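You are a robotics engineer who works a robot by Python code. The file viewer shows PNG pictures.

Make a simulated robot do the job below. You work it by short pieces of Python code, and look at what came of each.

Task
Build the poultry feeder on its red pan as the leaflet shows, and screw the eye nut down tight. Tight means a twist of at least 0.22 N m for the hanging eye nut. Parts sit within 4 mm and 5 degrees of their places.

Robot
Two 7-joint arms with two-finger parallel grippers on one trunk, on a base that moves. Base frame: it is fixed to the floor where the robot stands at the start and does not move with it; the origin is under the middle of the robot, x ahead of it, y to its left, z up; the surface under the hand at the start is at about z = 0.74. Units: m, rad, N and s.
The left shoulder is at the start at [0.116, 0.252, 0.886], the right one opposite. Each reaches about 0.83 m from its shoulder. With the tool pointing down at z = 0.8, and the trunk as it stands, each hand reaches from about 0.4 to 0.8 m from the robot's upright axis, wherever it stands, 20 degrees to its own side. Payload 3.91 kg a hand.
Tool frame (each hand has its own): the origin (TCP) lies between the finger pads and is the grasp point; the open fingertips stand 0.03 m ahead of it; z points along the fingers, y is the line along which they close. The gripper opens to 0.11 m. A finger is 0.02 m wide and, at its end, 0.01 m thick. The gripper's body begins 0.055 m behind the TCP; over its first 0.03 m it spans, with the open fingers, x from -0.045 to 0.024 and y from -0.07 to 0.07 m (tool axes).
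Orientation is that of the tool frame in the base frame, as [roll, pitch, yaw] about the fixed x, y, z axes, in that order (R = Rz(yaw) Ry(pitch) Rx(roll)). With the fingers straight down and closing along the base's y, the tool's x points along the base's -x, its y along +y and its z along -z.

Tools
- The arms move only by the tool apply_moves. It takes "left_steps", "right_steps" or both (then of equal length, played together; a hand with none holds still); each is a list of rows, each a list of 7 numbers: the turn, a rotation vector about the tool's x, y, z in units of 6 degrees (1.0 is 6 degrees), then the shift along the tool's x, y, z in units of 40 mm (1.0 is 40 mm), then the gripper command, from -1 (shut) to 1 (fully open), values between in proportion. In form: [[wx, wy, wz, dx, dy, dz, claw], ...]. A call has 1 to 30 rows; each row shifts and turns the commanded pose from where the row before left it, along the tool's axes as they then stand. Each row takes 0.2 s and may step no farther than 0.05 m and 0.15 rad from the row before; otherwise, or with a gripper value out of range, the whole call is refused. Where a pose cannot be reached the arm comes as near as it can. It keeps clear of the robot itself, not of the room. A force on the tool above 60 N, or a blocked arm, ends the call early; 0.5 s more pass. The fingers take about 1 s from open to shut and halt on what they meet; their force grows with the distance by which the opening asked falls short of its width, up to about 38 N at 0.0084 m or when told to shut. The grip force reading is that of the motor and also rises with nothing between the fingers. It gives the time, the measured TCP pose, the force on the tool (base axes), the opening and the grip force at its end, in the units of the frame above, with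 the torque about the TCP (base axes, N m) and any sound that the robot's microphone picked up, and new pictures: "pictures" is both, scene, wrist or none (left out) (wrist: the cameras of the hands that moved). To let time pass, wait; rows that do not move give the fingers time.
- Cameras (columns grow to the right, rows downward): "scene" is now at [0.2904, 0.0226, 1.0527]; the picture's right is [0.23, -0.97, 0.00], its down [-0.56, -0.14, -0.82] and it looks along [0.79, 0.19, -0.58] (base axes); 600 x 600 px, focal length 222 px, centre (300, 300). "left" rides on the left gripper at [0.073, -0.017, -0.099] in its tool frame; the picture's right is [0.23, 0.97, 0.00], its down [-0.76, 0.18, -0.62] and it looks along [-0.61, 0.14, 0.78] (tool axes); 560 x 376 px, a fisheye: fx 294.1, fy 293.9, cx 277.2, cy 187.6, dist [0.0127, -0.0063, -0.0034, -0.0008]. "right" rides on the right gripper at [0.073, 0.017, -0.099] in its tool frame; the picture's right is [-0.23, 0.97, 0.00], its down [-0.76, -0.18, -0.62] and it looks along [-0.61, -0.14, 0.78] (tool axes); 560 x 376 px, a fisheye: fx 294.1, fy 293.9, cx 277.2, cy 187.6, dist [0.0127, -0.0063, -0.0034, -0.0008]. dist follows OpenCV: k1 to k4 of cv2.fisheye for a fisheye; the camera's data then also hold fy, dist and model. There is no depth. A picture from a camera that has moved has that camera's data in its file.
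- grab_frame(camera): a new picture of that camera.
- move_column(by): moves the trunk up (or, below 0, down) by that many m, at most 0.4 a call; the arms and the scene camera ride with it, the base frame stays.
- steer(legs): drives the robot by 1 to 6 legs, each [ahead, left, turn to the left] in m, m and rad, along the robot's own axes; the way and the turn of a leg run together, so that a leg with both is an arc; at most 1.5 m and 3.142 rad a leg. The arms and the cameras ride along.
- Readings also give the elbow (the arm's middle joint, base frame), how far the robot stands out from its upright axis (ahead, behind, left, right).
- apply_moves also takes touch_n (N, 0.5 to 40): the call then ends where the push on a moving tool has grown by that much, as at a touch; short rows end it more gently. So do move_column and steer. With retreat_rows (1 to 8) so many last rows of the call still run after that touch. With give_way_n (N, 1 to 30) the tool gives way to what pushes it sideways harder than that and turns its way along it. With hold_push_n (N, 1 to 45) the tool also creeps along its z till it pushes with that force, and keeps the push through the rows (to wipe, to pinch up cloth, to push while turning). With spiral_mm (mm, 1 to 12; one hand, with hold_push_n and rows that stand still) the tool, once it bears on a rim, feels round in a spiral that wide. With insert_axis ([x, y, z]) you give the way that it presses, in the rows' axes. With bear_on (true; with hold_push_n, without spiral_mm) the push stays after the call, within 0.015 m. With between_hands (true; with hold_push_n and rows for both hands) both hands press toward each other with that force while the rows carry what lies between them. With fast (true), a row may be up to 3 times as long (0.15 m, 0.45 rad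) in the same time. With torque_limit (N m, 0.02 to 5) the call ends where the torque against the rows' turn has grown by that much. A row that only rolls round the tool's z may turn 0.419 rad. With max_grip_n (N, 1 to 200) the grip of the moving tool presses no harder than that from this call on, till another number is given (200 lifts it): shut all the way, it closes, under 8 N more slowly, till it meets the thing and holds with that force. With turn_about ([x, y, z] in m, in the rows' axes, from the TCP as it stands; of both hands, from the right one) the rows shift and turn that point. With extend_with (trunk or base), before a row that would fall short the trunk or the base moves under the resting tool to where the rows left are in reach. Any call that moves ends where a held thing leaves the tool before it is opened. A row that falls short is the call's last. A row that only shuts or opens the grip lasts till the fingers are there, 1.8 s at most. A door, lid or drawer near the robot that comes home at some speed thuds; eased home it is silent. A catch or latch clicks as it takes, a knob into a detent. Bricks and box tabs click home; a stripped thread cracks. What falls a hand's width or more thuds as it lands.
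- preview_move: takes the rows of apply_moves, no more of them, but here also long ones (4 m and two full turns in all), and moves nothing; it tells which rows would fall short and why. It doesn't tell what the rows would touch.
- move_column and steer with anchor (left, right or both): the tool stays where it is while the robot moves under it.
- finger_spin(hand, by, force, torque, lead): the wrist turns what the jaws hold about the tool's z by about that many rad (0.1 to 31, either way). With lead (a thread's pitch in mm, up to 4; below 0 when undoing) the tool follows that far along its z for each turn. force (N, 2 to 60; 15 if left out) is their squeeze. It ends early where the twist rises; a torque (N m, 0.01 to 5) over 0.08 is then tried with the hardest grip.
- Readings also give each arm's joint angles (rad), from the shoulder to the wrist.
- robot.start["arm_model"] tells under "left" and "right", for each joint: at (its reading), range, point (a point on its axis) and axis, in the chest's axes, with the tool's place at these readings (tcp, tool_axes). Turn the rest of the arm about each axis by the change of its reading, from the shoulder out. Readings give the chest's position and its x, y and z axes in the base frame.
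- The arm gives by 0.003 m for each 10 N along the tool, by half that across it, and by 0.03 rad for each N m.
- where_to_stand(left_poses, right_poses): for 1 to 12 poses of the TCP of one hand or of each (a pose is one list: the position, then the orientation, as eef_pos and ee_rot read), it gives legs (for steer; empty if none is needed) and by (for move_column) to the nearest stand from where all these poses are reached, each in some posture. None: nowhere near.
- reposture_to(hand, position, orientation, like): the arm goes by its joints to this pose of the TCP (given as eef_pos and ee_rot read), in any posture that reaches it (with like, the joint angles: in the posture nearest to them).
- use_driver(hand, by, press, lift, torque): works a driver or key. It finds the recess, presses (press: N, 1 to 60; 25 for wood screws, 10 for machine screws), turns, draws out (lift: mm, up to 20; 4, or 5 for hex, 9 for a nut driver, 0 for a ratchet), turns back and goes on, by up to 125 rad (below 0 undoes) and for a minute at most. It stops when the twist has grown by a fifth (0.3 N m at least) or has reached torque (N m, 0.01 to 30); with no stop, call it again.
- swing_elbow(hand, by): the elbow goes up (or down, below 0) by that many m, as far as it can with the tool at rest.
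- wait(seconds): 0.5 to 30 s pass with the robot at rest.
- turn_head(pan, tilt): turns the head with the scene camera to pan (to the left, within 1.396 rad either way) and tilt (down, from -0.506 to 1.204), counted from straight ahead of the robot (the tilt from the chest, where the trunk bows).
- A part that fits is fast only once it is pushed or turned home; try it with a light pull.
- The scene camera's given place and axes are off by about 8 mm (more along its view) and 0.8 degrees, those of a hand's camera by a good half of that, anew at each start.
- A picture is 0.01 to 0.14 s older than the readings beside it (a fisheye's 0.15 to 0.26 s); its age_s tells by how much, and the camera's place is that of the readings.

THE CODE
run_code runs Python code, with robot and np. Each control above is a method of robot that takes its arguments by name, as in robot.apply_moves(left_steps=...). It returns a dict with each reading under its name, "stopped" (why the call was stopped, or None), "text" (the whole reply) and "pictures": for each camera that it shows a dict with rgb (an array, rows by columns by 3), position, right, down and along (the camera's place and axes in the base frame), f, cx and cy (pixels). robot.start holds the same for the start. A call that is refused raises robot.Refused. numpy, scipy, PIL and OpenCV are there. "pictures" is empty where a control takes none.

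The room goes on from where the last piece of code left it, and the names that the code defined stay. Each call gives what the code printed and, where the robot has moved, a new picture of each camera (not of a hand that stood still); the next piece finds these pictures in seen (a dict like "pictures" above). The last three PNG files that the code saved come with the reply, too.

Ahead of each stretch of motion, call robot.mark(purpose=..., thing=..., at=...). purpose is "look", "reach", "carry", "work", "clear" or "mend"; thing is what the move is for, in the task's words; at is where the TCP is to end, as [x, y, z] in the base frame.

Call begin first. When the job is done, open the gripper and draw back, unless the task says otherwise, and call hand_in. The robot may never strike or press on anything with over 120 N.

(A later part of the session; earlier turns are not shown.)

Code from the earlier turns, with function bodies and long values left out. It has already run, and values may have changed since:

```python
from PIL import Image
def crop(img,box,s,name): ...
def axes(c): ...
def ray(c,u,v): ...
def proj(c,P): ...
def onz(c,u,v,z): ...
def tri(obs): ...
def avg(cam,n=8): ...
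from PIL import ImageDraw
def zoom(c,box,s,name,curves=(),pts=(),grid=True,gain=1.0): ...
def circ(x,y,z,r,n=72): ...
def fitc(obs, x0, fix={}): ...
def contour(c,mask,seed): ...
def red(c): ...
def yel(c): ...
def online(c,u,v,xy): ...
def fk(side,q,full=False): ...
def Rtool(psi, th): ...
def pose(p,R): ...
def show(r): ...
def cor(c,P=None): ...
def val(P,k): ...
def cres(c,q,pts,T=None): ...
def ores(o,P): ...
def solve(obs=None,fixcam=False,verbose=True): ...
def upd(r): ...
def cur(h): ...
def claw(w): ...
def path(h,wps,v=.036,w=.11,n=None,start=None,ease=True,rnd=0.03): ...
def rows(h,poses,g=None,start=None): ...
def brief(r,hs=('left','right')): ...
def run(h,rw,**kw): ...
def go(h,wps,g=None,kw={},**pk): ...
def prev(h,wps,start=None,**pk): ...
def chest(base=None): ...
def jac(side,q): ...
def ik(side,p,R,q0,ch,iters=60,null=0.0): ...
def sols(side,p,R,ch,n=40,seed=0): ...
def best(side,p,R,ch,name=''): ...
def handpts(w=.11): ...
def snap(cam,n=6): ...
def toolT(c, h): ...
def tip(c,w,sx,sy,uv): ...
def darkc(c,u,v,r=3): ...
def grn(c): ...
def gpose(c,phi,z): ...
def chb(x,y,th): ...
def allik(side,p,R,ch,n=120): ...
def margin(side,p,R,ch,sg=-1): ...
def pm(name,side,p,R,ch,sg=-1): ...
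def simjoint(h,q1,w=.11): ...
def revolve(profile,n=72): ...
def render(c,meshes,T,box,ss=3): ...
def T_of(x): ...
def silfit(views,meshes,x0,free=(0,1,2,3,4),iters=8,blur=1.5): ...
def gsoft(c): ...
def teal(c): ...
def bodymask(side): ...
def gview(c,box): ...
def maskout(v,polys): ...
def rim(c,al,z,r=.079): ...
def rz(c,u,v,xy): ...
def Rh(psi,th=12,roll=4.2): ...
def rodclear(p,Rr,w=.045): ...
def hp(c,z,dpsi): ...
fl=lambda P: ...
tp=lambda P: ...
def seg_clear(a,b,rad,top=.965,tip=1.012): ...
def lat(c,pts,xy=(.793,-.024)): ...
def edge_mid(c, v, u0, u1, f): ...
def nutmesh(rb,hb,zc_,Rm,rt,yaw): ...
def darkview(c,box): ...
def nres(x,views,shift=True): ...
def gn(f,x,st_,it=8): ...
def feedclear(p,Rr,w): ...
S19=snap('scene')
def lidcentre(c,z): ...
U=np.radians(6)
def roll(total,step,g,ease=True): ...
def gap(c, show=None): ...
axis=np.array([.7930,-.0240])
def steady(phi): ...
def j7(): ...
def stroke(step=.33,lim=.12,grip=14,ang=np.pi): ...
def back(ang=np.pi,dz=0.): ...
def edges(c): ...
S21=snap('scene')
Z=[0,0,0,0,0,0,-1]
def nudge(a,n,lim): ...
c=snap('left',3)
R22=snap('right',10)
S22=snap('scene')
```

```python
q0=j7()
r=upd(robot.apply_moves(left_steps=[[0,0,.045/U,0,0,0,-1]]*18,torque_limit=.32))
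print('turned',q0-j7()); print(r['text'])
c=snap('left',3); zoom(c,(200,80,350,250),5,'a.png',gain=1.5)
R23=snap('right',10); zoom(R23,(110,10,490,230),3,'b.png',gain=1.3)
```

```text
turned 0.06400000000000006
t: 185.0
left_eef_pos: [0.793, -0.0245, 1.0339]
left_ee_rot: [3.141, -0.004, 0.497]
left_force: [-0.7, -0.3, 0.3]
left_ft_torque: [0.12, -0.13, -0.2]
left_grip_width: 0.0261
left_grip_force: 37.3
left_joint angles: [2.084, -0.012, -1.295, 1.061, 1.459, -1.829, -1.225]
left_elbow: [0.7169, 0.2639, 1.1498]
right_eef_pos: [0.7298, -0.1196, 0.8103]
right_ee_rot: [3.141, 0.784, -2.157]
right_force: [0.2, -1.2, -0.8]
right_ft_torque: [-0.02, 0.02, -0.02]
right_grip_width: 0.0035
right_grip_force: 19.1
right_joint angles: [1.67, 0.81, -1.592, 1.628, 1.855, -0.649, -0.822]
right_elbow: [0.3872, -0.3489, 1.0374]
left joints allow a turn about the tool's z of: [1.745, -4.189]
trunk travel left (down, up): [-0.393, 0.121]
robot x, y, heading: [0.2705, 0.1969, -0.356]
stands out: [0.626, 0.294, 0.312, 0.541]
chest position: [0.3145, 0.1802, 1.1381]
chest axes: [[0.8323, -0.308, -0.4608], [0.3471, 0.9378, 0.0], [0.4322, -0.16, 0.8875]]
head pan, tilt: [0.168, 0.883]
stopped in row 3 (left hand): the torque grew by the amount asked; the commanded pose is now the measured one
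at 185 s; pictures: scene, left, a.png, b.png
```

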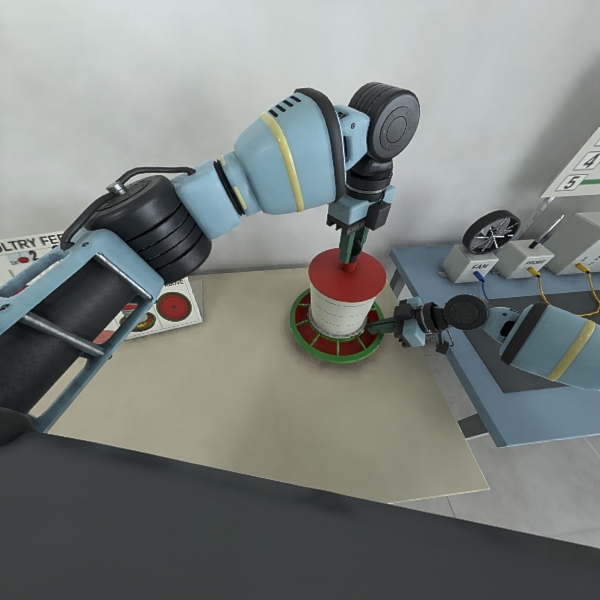

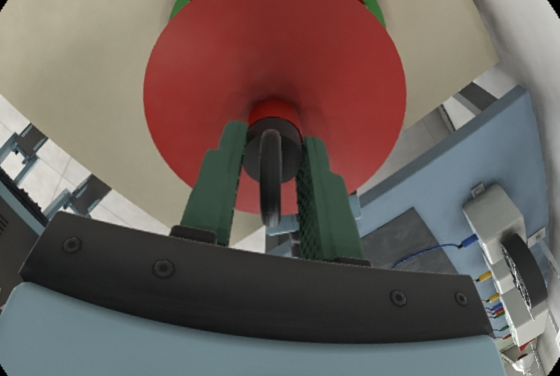

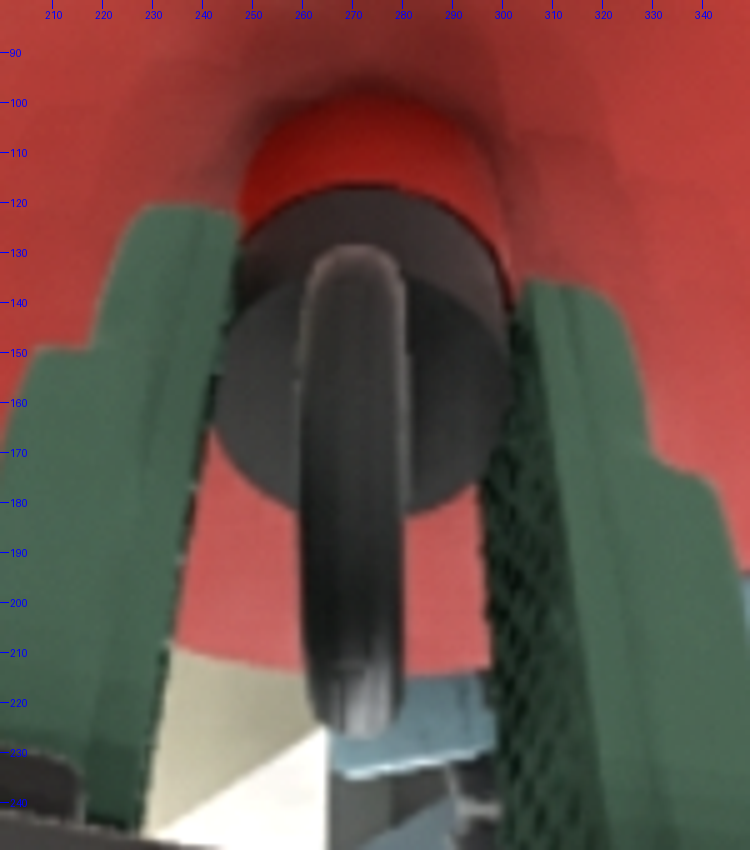

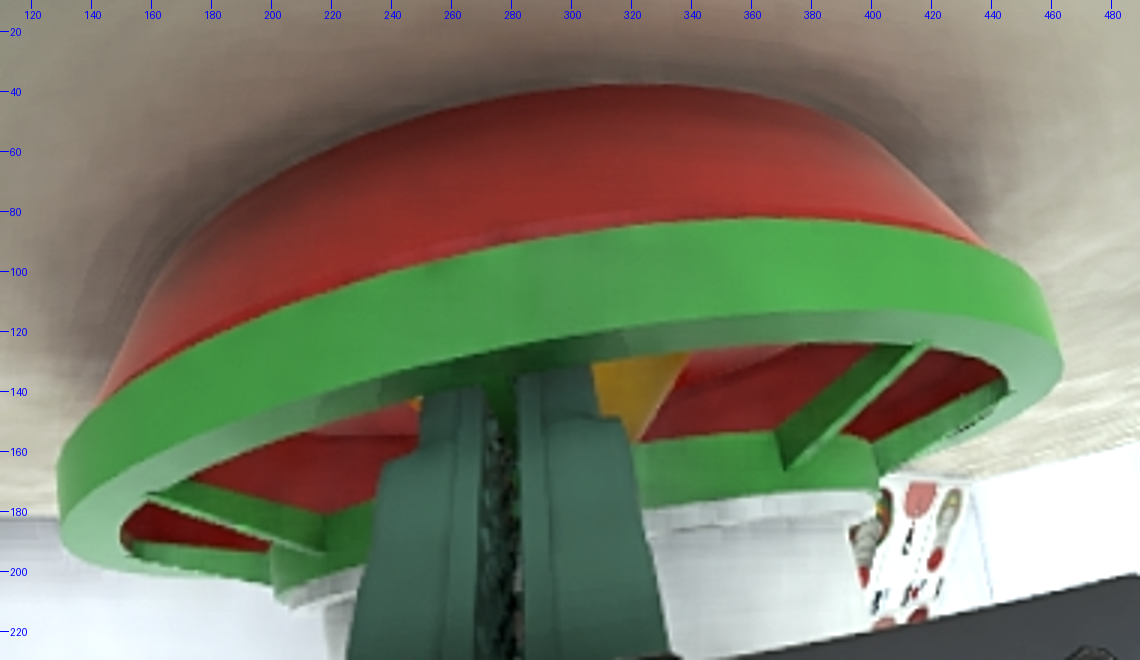

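```python
for i in range(2):
    r=upd(robot.wait(seconds=.5)); print('full',r['left_ft_torque'],r['left_grip_force'],r['left_grip_width'])
r=upd(robot.apply_moves(left_steps=[Z,Z],max_grip_n=28)); print('28',r['left_ft_torque'],r['left_grip_force'],r['left_grip_width'])
for i in range(3):
    r=upd(robot.wait(seconds=.5)); print('28',r['left_ft_torque'],r['left_grip_force'],r['left_grip_width'])
```

```text
full [0.08, -0.2, -0.14] 36.9 0.0261
full [0.02, -0.22, -0.19] 37.2 0.0261
28 [0.06, -0.15, -0.2] 23.5 0.0262
28 [-0.16, -0.2, -0.19] 23.1 0.0262
28 [0.1, 0.25, -0.01] 23.8 0.0262
28 [-0.16, -0.22, -0.07] 24.2 0.0262
at 188 s; pictures: scene
```

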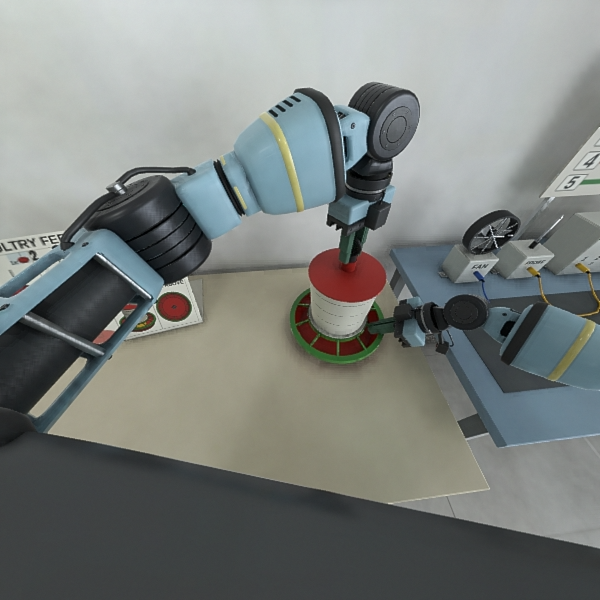

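```python
R24=snap('right',24)
def outline(c):
    a=c['rgb'].astype(float); f=a[...,0]/(a[...,1]+5); out=[]
    for u in range(215,400):
        col=f[25:80,u]; i=np.argmax(col>1.6); lo=col[max(i-5,0):i-2].mean(); 
        g=a[25:80,u,1]; hi=g[i-4:i-2].mean(); lo=g[i+2:i+4].mean(); w=np.clip((g[i-2:i+2]-lo)/(hi-lo),0,1)
        out.append(25+i-2+w.sum())
    out=np.array(out); u=np.arange(215,400); return out-np.polyval(np.polyfit(u-300,out,6),u-300)
from scipy.ndimage import gaussian_filter1d as gf
im=Image.new('RGB',(1110,450),'white'); d=ImageDraw.Draw(im)
for k,(c,col) in enumerate([(R22,'red'),(R23,'blue'),(R24,'green')]):
    y=gf(outline(c),1.5); d.line([(6*i,225-400*v) for i,v in enumerate(y)],fill=col,width=2)
im.save('a.png')
df=np.abs(R22['rgb'].astype(float)-R24['rgb'].astype(float)).mean(2)
Image.fromarray(np.clip(df*15,0,255).astype(np.uint8)).resize((1120,752)).save('b.png')
```

```text
code92:7: RuntimeWarning: divide by zero encountered in divide
  g=a[25:80,u,1]; hi=g[i-4:i-2].mean(); lo=g[i+2:i+4].mean(); w=np.clip((g[i-2:i+2]-lo)/(hi-lo),0,1)
code92:7: RuntimeWarning: invalid value encountered in divide
  g=a[25:80,u,1]; hi=g[i-4:i-2].mean(); lo=g[i+2:i+4].mean(); w=np.clip((g[i-2:i+2]-lo)/(hi-lo),0,1)
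at 188 s; pictures: a.png, b.png
```

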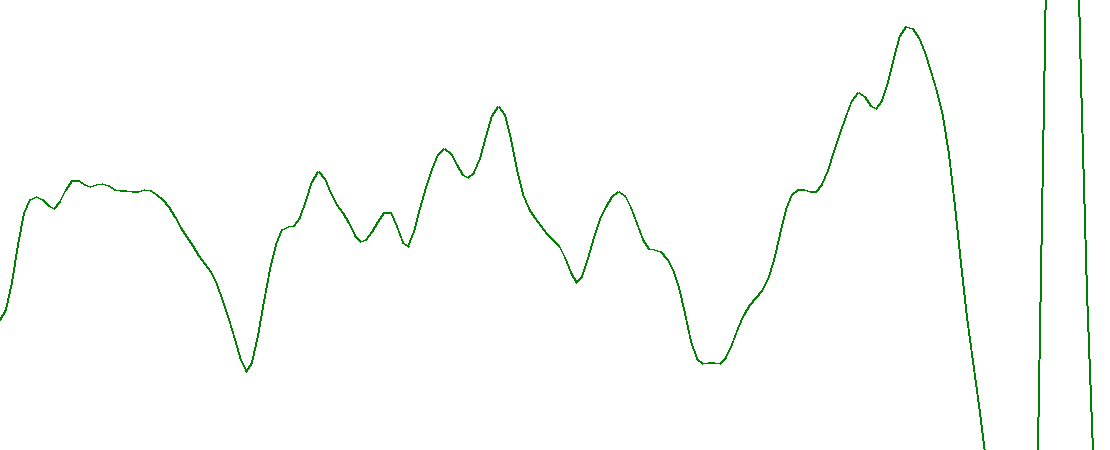

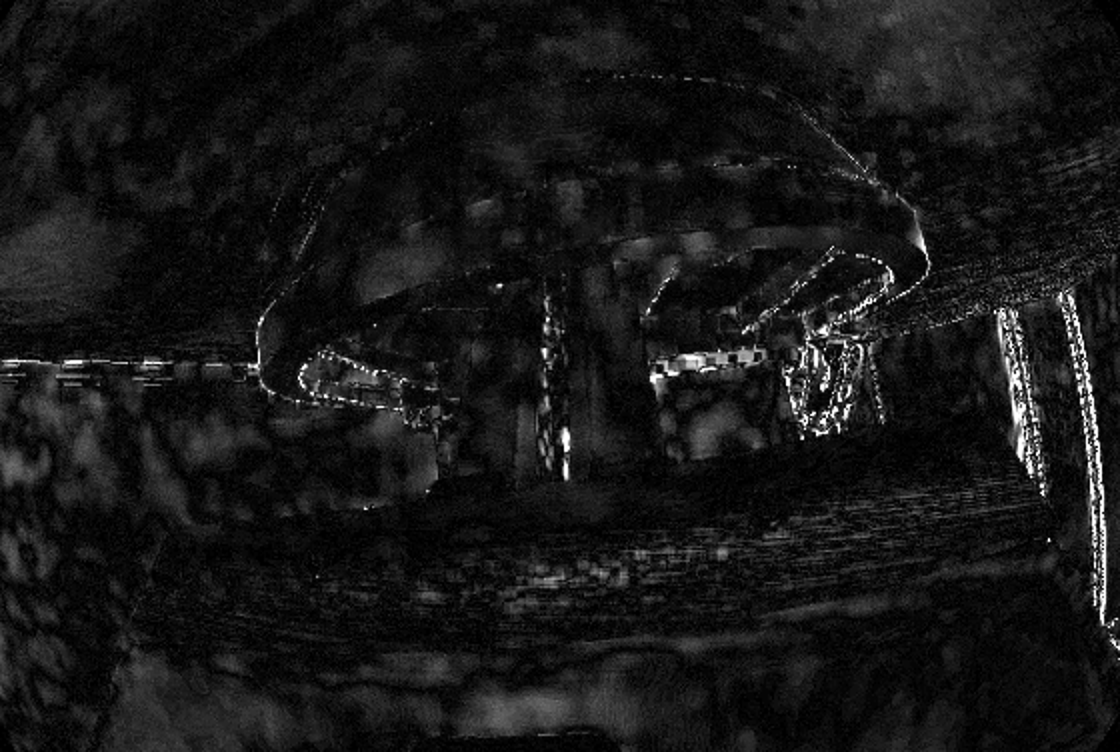

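```python
im=Image.new('RGB',(1200,1080))
for k,c in enumerate([R22,R23,R24]):
    cc=dict(c); a=c['rgb'].astype(float); cc['rgb']=np.clip((a-90)*3,0,255).astype(np.uint8)
    im.paste(zoom(cc,(315,165,415,195),12,None),(0,360*k))
im.save('a.png')
im=Image.new('RGB',(1100,990))
for k,c in enumerate([S19,S21,S22]):
    im.paste(zoom(c,(295,312,385,342),11,None,gain=1.2),(0,330*k))
im.save('b.png')
```

```text
at 188 s; pictures: a.png, b.png
```

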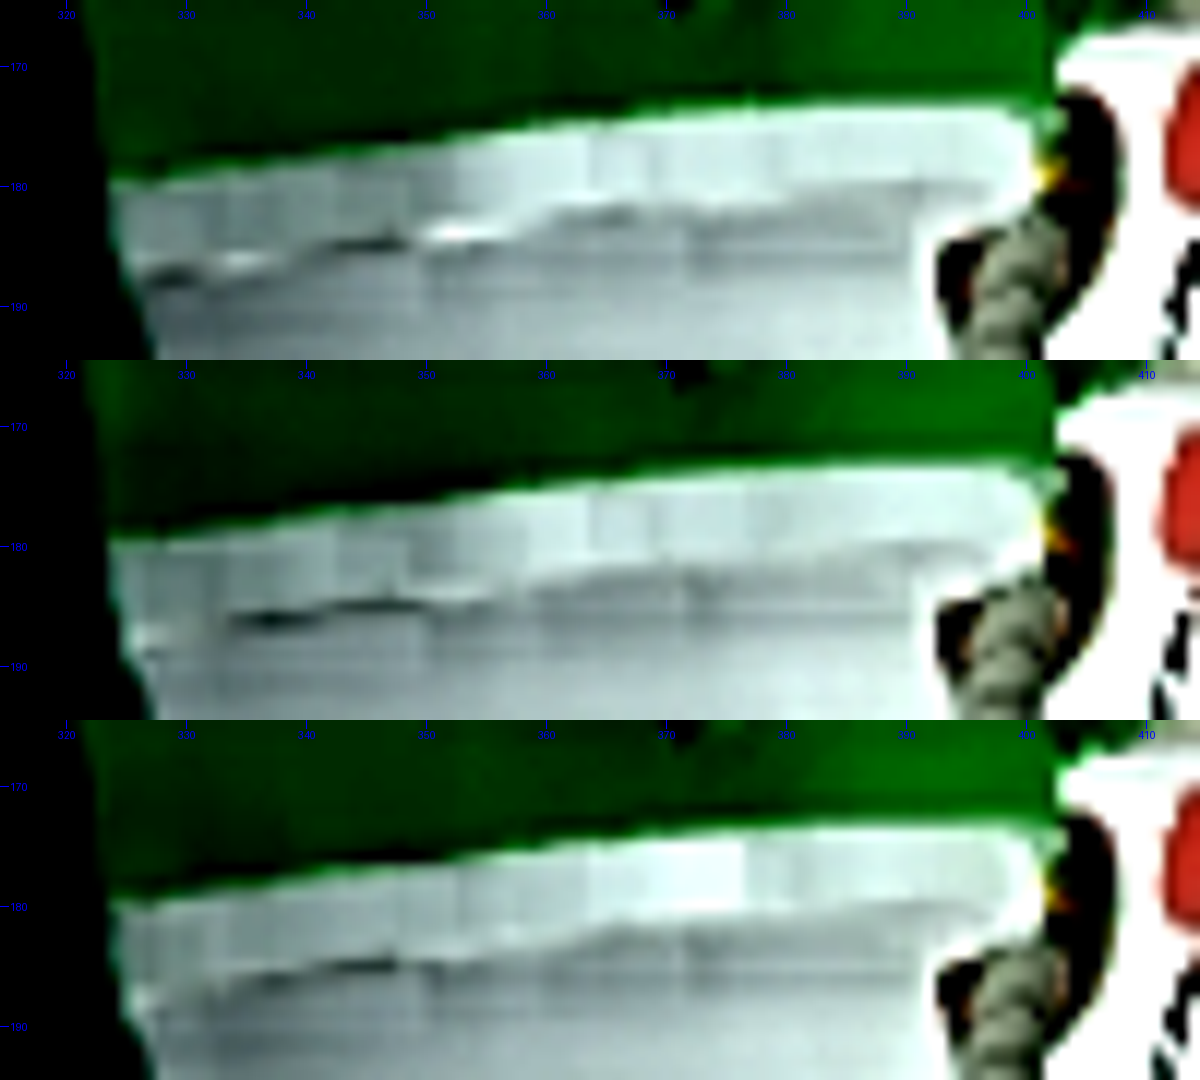

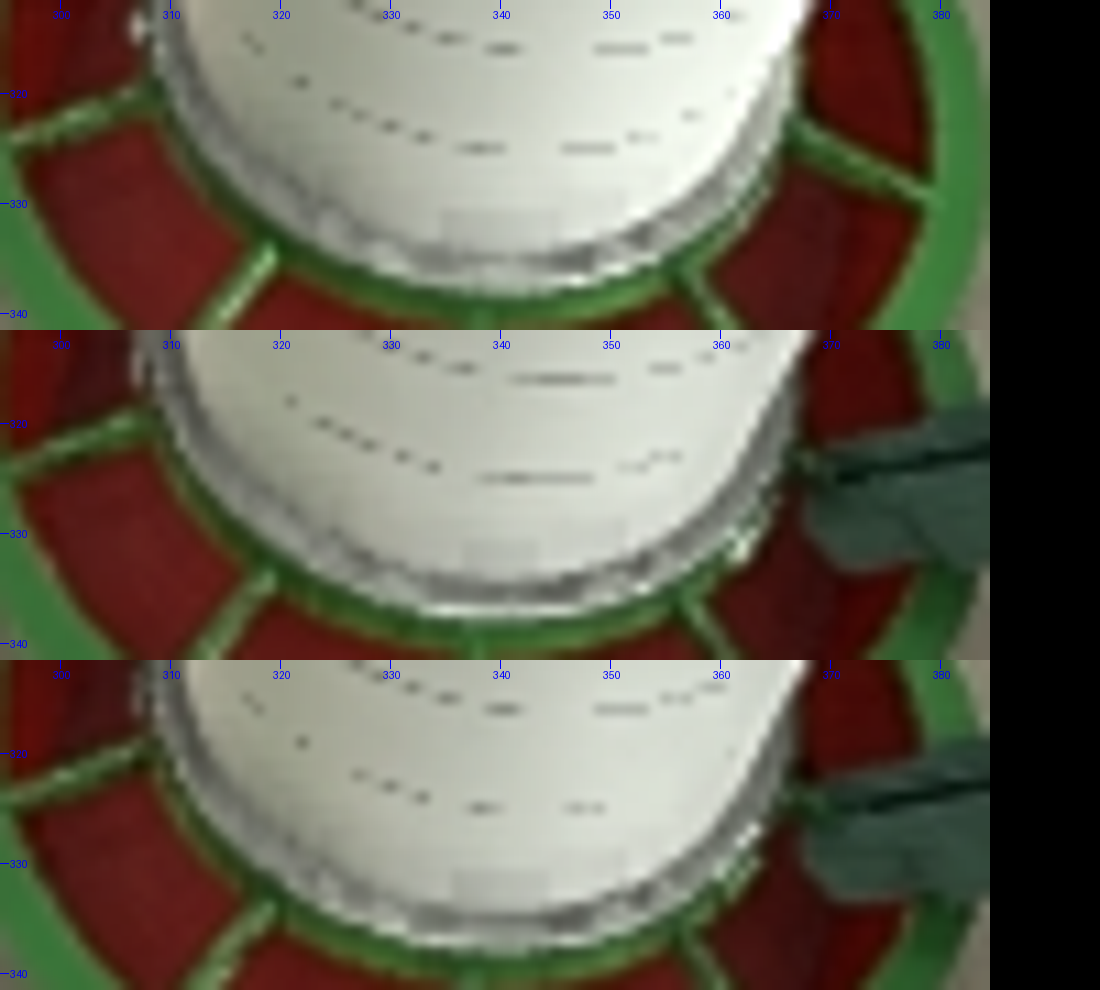

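```python
robot.mark(purpose='work',thing='hanging eye nut',at=[.793,-.0245,1.034])
o2=claw(.038)
r=upd(robot.apply_moves(left_steps=[[0,0,0,0,0,0,o2],[0,0,-.1/U,0,0,0,o2],[0,0,-.1/U,0,0,0,o2]])); print('open',r['left_ft_torque'],j7())
r=upd(robot.apply_moves(left_steps=[Z,Z,Z],max_grip_n=200)); print('shut',r['left_ft_torque'],r['left_force'],r['left_grip_force'],r['left_grip_width'],j7())
r=upd(robot.wait(seconds=.5)); print(r['left_ft_torque'])
La=snap('left',4); qa=j7(); zoom(La,(200,80,350,250),5,'a.png',gain=1.5)
```

```text
open [0.04, 0.02, 0.04] -1.021
shut [-0.01, 0.21, 0.03] [0.1, 1.8, -0.7] 38.0 0.0267 -1.019
[0.04, 0.02, -0.07]
at 191 s; pictures: scene, left, a.png
```

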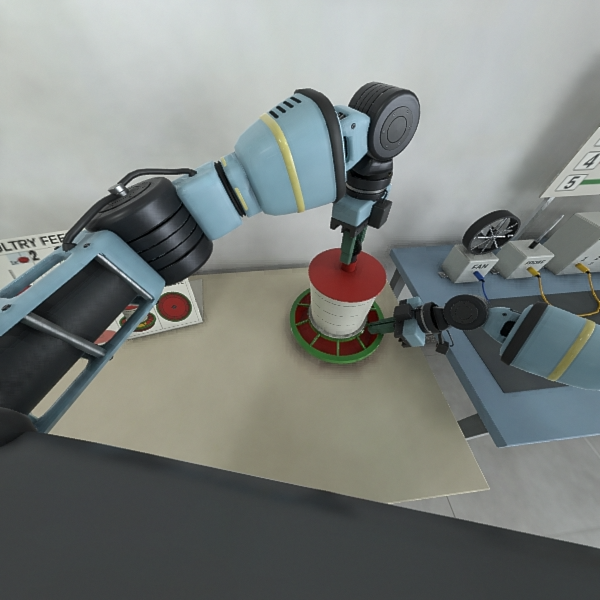

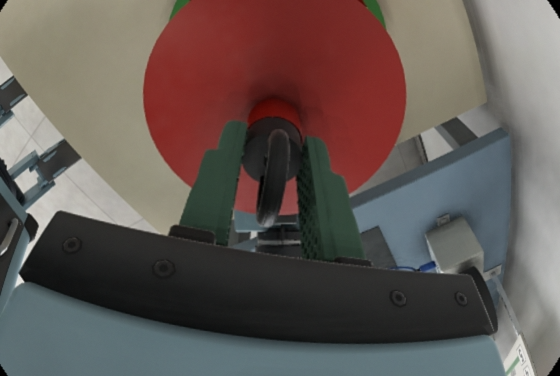

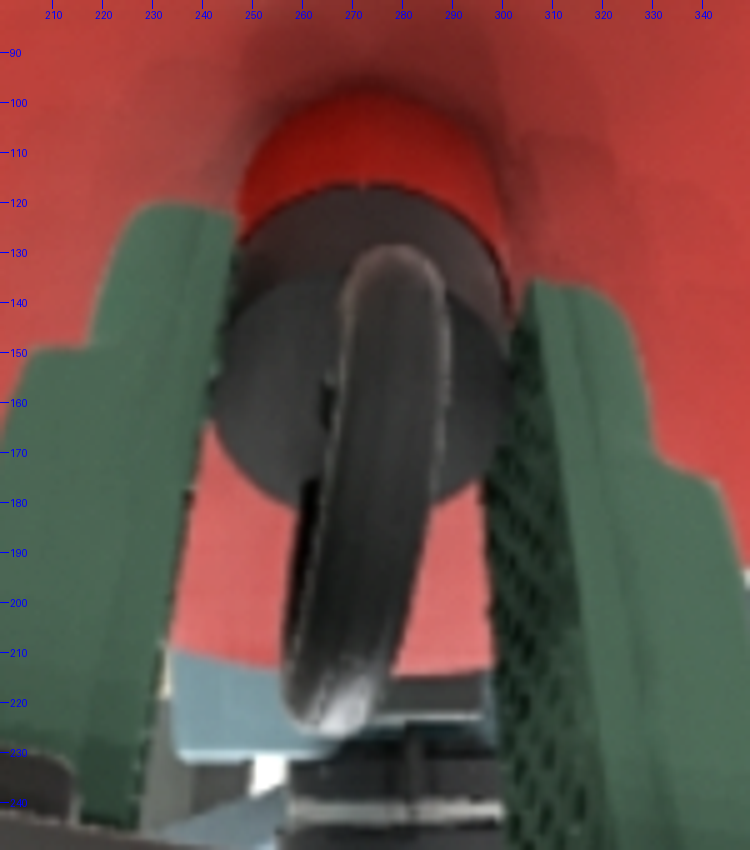

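```python
q0=j7()
r=upd(robot.apply_moves(left_steps=[[0,0,.025/U,0,0,0,-1]]*10,torque_limit=.40))
print('turned',q0-j7()); brief(r)
Lb=snap('left',4); zoom(Lb,(200,80,350,250),5,'a.png',gain=1.5)
```

```text
turned 0.238
t 194.5 stopped None
left pos [0.7941, -0.0241, 1.034] rot [3.141, -0.005, 0.471] F [-0.3, 0.0, -0.4] T [0.01, -0.02, 0.35] w 0.0262 38.6 q [2.077, -0.014, -1.281, 1.059, 1.447, -1.836, -1.257] elb [0.716, 0.2627, 1.1466]
right pos [0.7297, -0.1192, 0.8103] rot [3.138, 0.785, -2.162] F [-1.4, 1.1, 0.9] T [0.02, 0.04, -0.06] w 0.0035 19.7 q [1.672, 0.81, -1.592, 1.628, 1.852, -0.648, -0.819] elb [0.3872, -0.3489, 1.0374]
  > left joints allow a turn about the tool's z of: [1.745, -4.189]
at 195 s; pictures: scene, left, a.png
```

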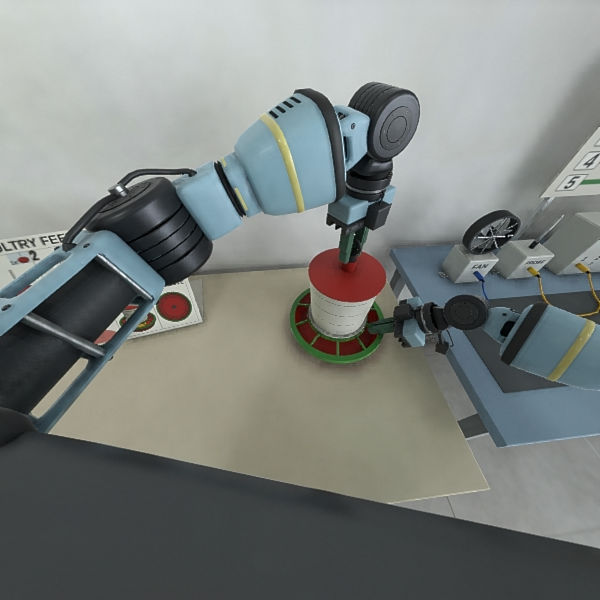

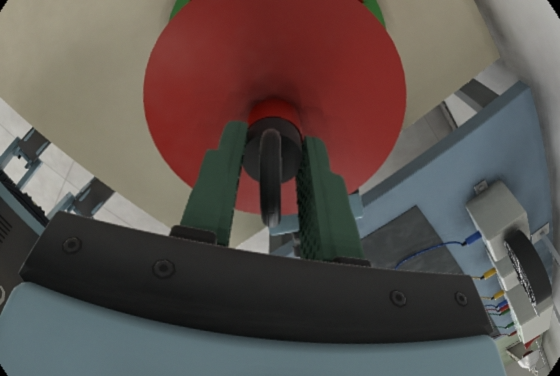

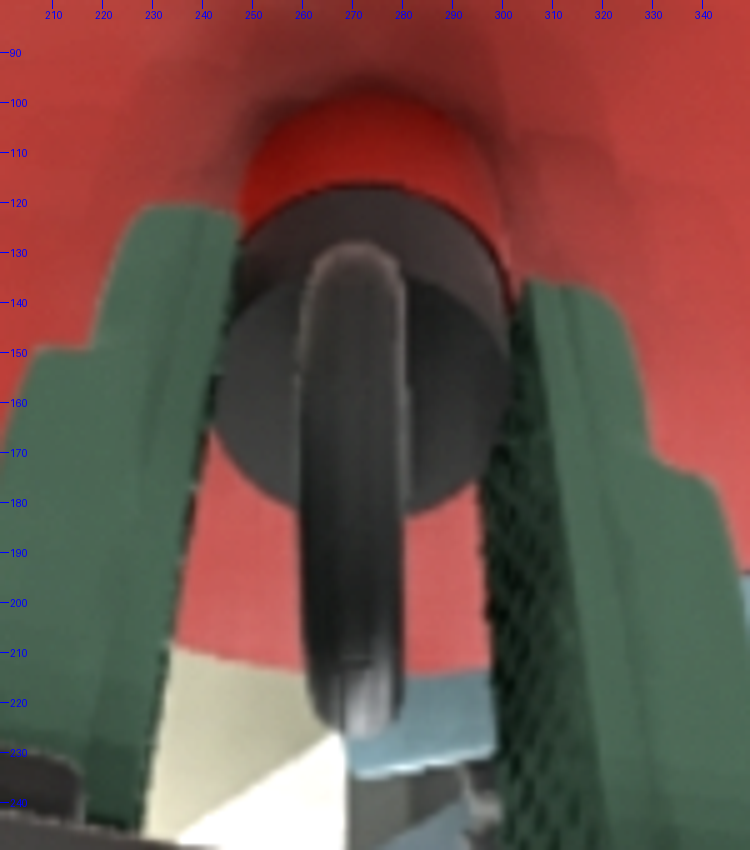

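```python
r=upd(robot.wait(seconds=.5)); print(r['left_ft_torque'],r['left_mean force'],'|',r['right_ft_torque'],r['right_mean force'])
r=upd(robot.wait(seconds=.5)); print(r['left_ft_torque'],r['left_mean force'],'|',r['right_ft_torque'],r['right_mean force'])
```

```text
[0.0, 0.05, 0.32] [0.56, 0.0, 0.33] | [0.08, 0.0, -0.06] [-0.81, 0.63, -0.14]
[0.05, -0.12, 0.24] [0.28, -0.2, 0.02] | [-0.09, 0.11, -0.08] [-0.61, 0.29, -0.12]
at 196 s; pictures: scene
```

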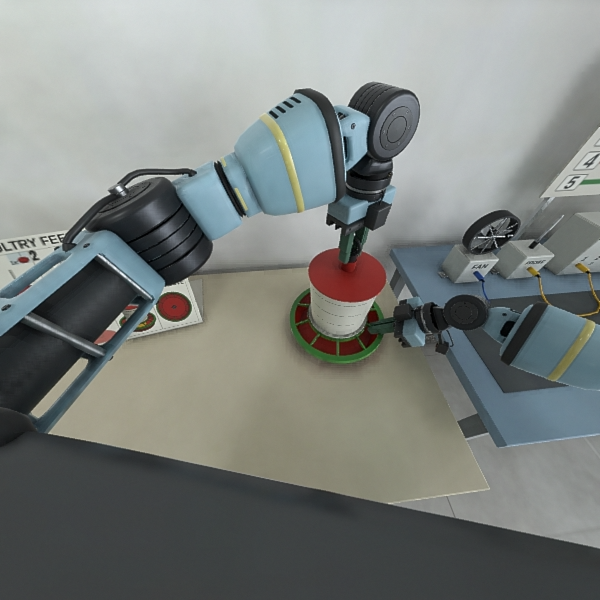

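```python
Pl,Rl=cur('left'); Pr,Rr=cur('right')
endL=np.array([.73,.16,1.11]); endR=np.array([.665,-.215,.93])
robot.mark(purpose='clear',thing='poultry feeder',at=list(map(float,endL)))
n=10
pl=path('left',[(Pl+[0,0,.08],Rl),(endL,Rl)],n=n,rnd=.02); pr=path('right',[(Pr-.07*Rr[:,2],Rr),(endR,Rr)],n=n,rnd=.02)
gl=np.interp(np.arange(n),[0,3,8],[claw(.055),claw(.06),1]); gr=np.interp(np.arange(n),[0,4,8],[claw(.022),claw(.026),1])
rwL=[[0,0,0,0,0,0,claw(.055)]]+rows('left',pl,gl)+[[0,0,0,0,0,0,1]]*2; rwR=[[0,0,0,0,0,0,claw(.022)]]+rows('right',pr,gr)+[[0,0,0,0,0,0,1]]*2
print([p.round(3) for p,_ in pl[:6]])
t=robot.preview_move(left_steps=rwL,right_steps=rwR)['text']; print(t)
if t.startswith('every'):
    r=upd(robot.apply_moves(left_steps=rwL,right_steps=rwR)); brief(r)
    S23=snap('scene'); R25=snap('right'); L20=snap('left')
    cv=[circ(*axis,.792,.1313),circ(*axis,.9632,.0842)]
    zoom(cor(S23),(275,215,405,375),7,'a.png',curves=cv); zoom(cor(R25),(150,0,430,260),4,'b.png',curves=cv)
```

```text
[array([ 0.794, -0.024,  1.044]), array([ 0.794, -0.024,  1.069]), array([ 0.794, -0.023,  1.102]), array([ 0.786, -0.002,  1.114]), array([0.775, 0.03 , 1.113]), array([0.764, 0.062, 1.112])]
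every row is in reach
t 198.8 stopped None
left pos [0.7311, 0.1598, 1.1101] rot [-3.14, -0.007, 0.455] F [0.1, 0.2, 0.3] T [0.01, -0.01, 0.01] w 0.1098 0.1 q [2.368, 0.569, -1.429, 1.838, 1.913, -1.796, -1.005] elb [0.7343, 0.459, 1.2224]
right pos [0.6651, -0.2166, 0.929] rot [-3.141, 0.783, -2.155] F [0.2, 0.1, 0.0] T [0.03, 0.02, 0.01] w 0.11 0.1 q [1.81, 1.155, -1.449, 1.817, 2.039, -0.927, -0.904] elb [0.291, -0.389, 1.0893]
  > left joints allow a turn about the tool's z of: [1.92, -4.189]
  > right joints allow a turn about the tool's z of: [4.363, -2.094]
at 199 s; pictures: scene, right, left, a.png, b.png
```

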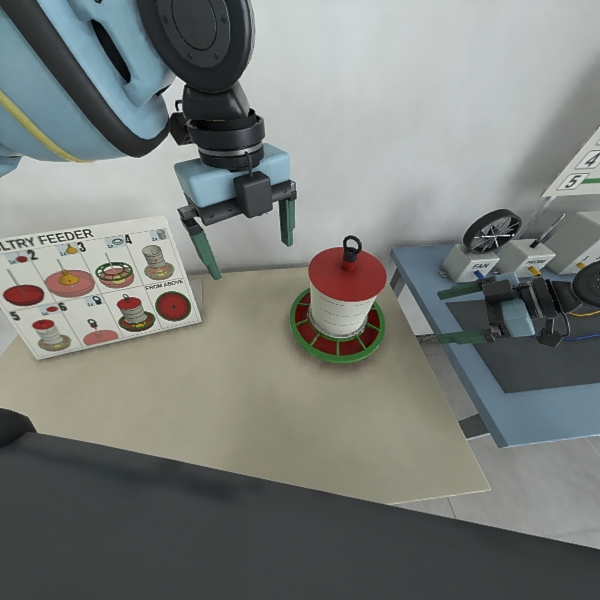

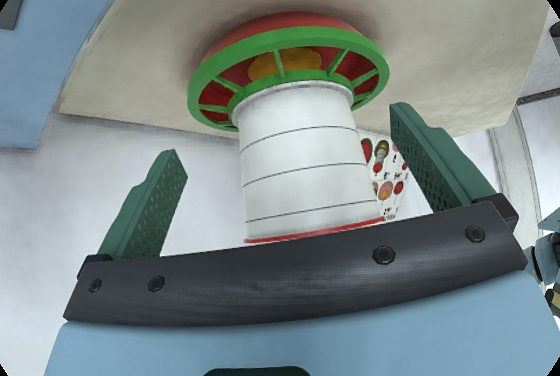

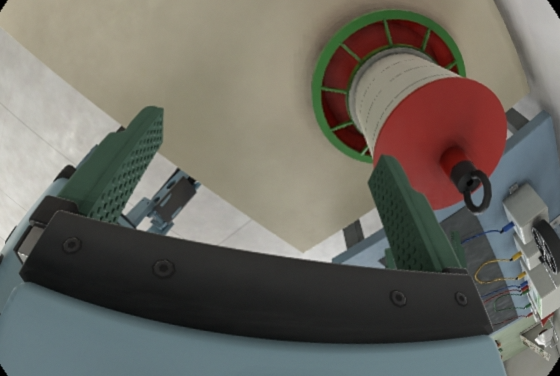

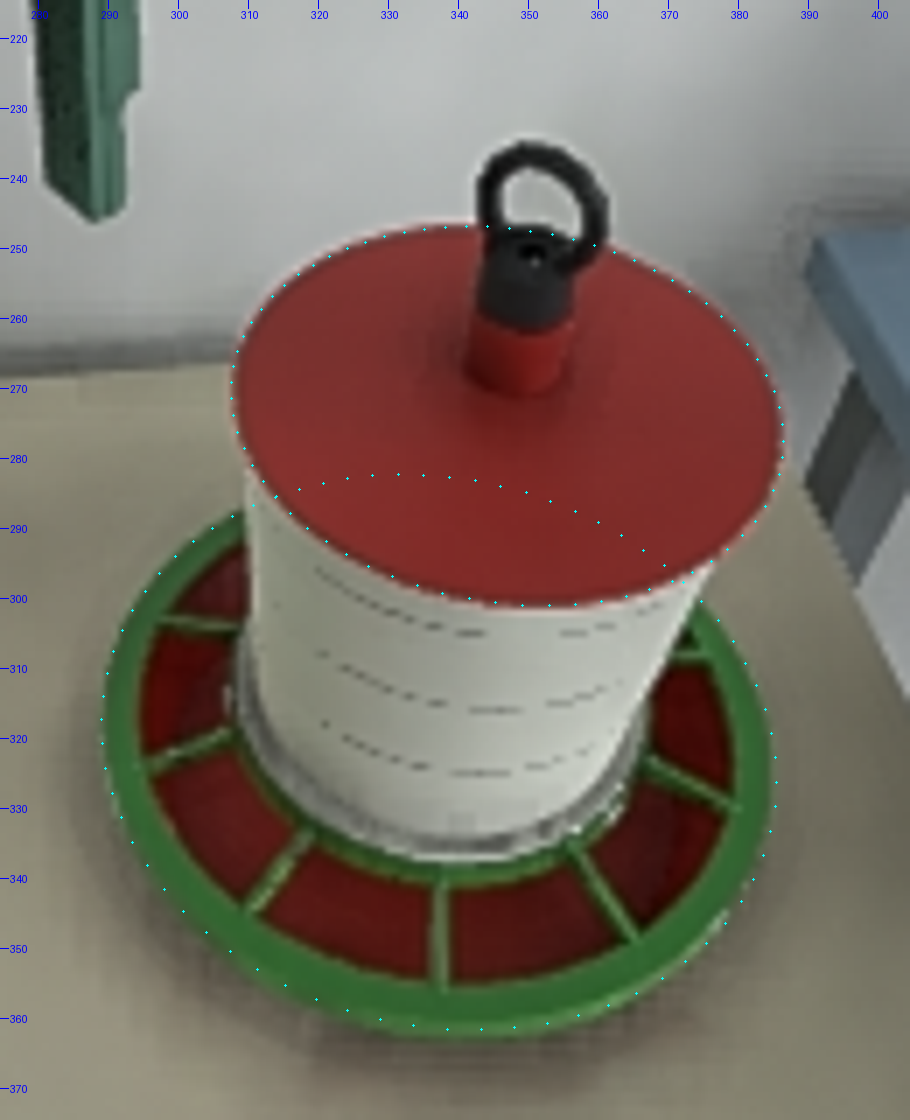

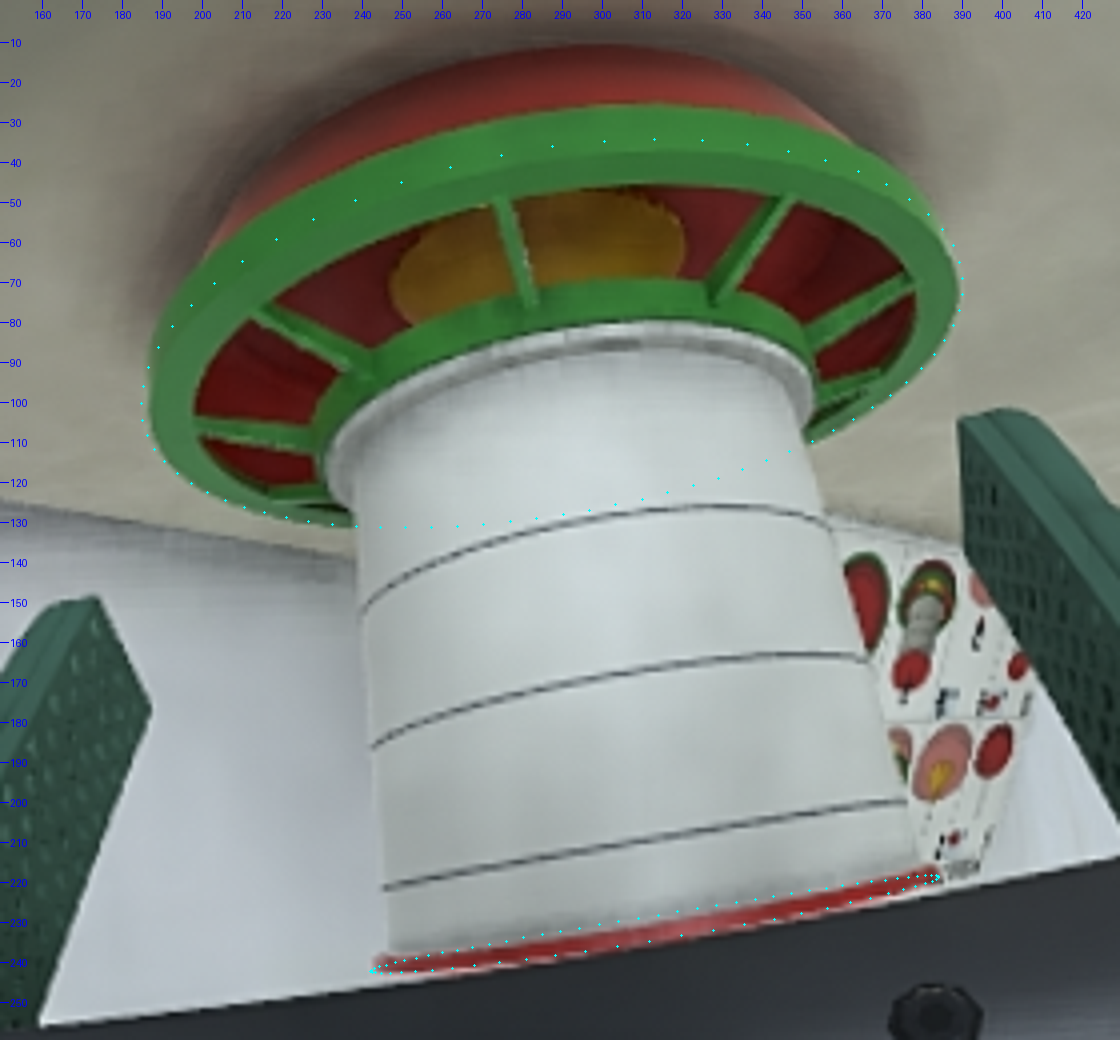

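Request:
hand_in()

```text
Handed in.
```

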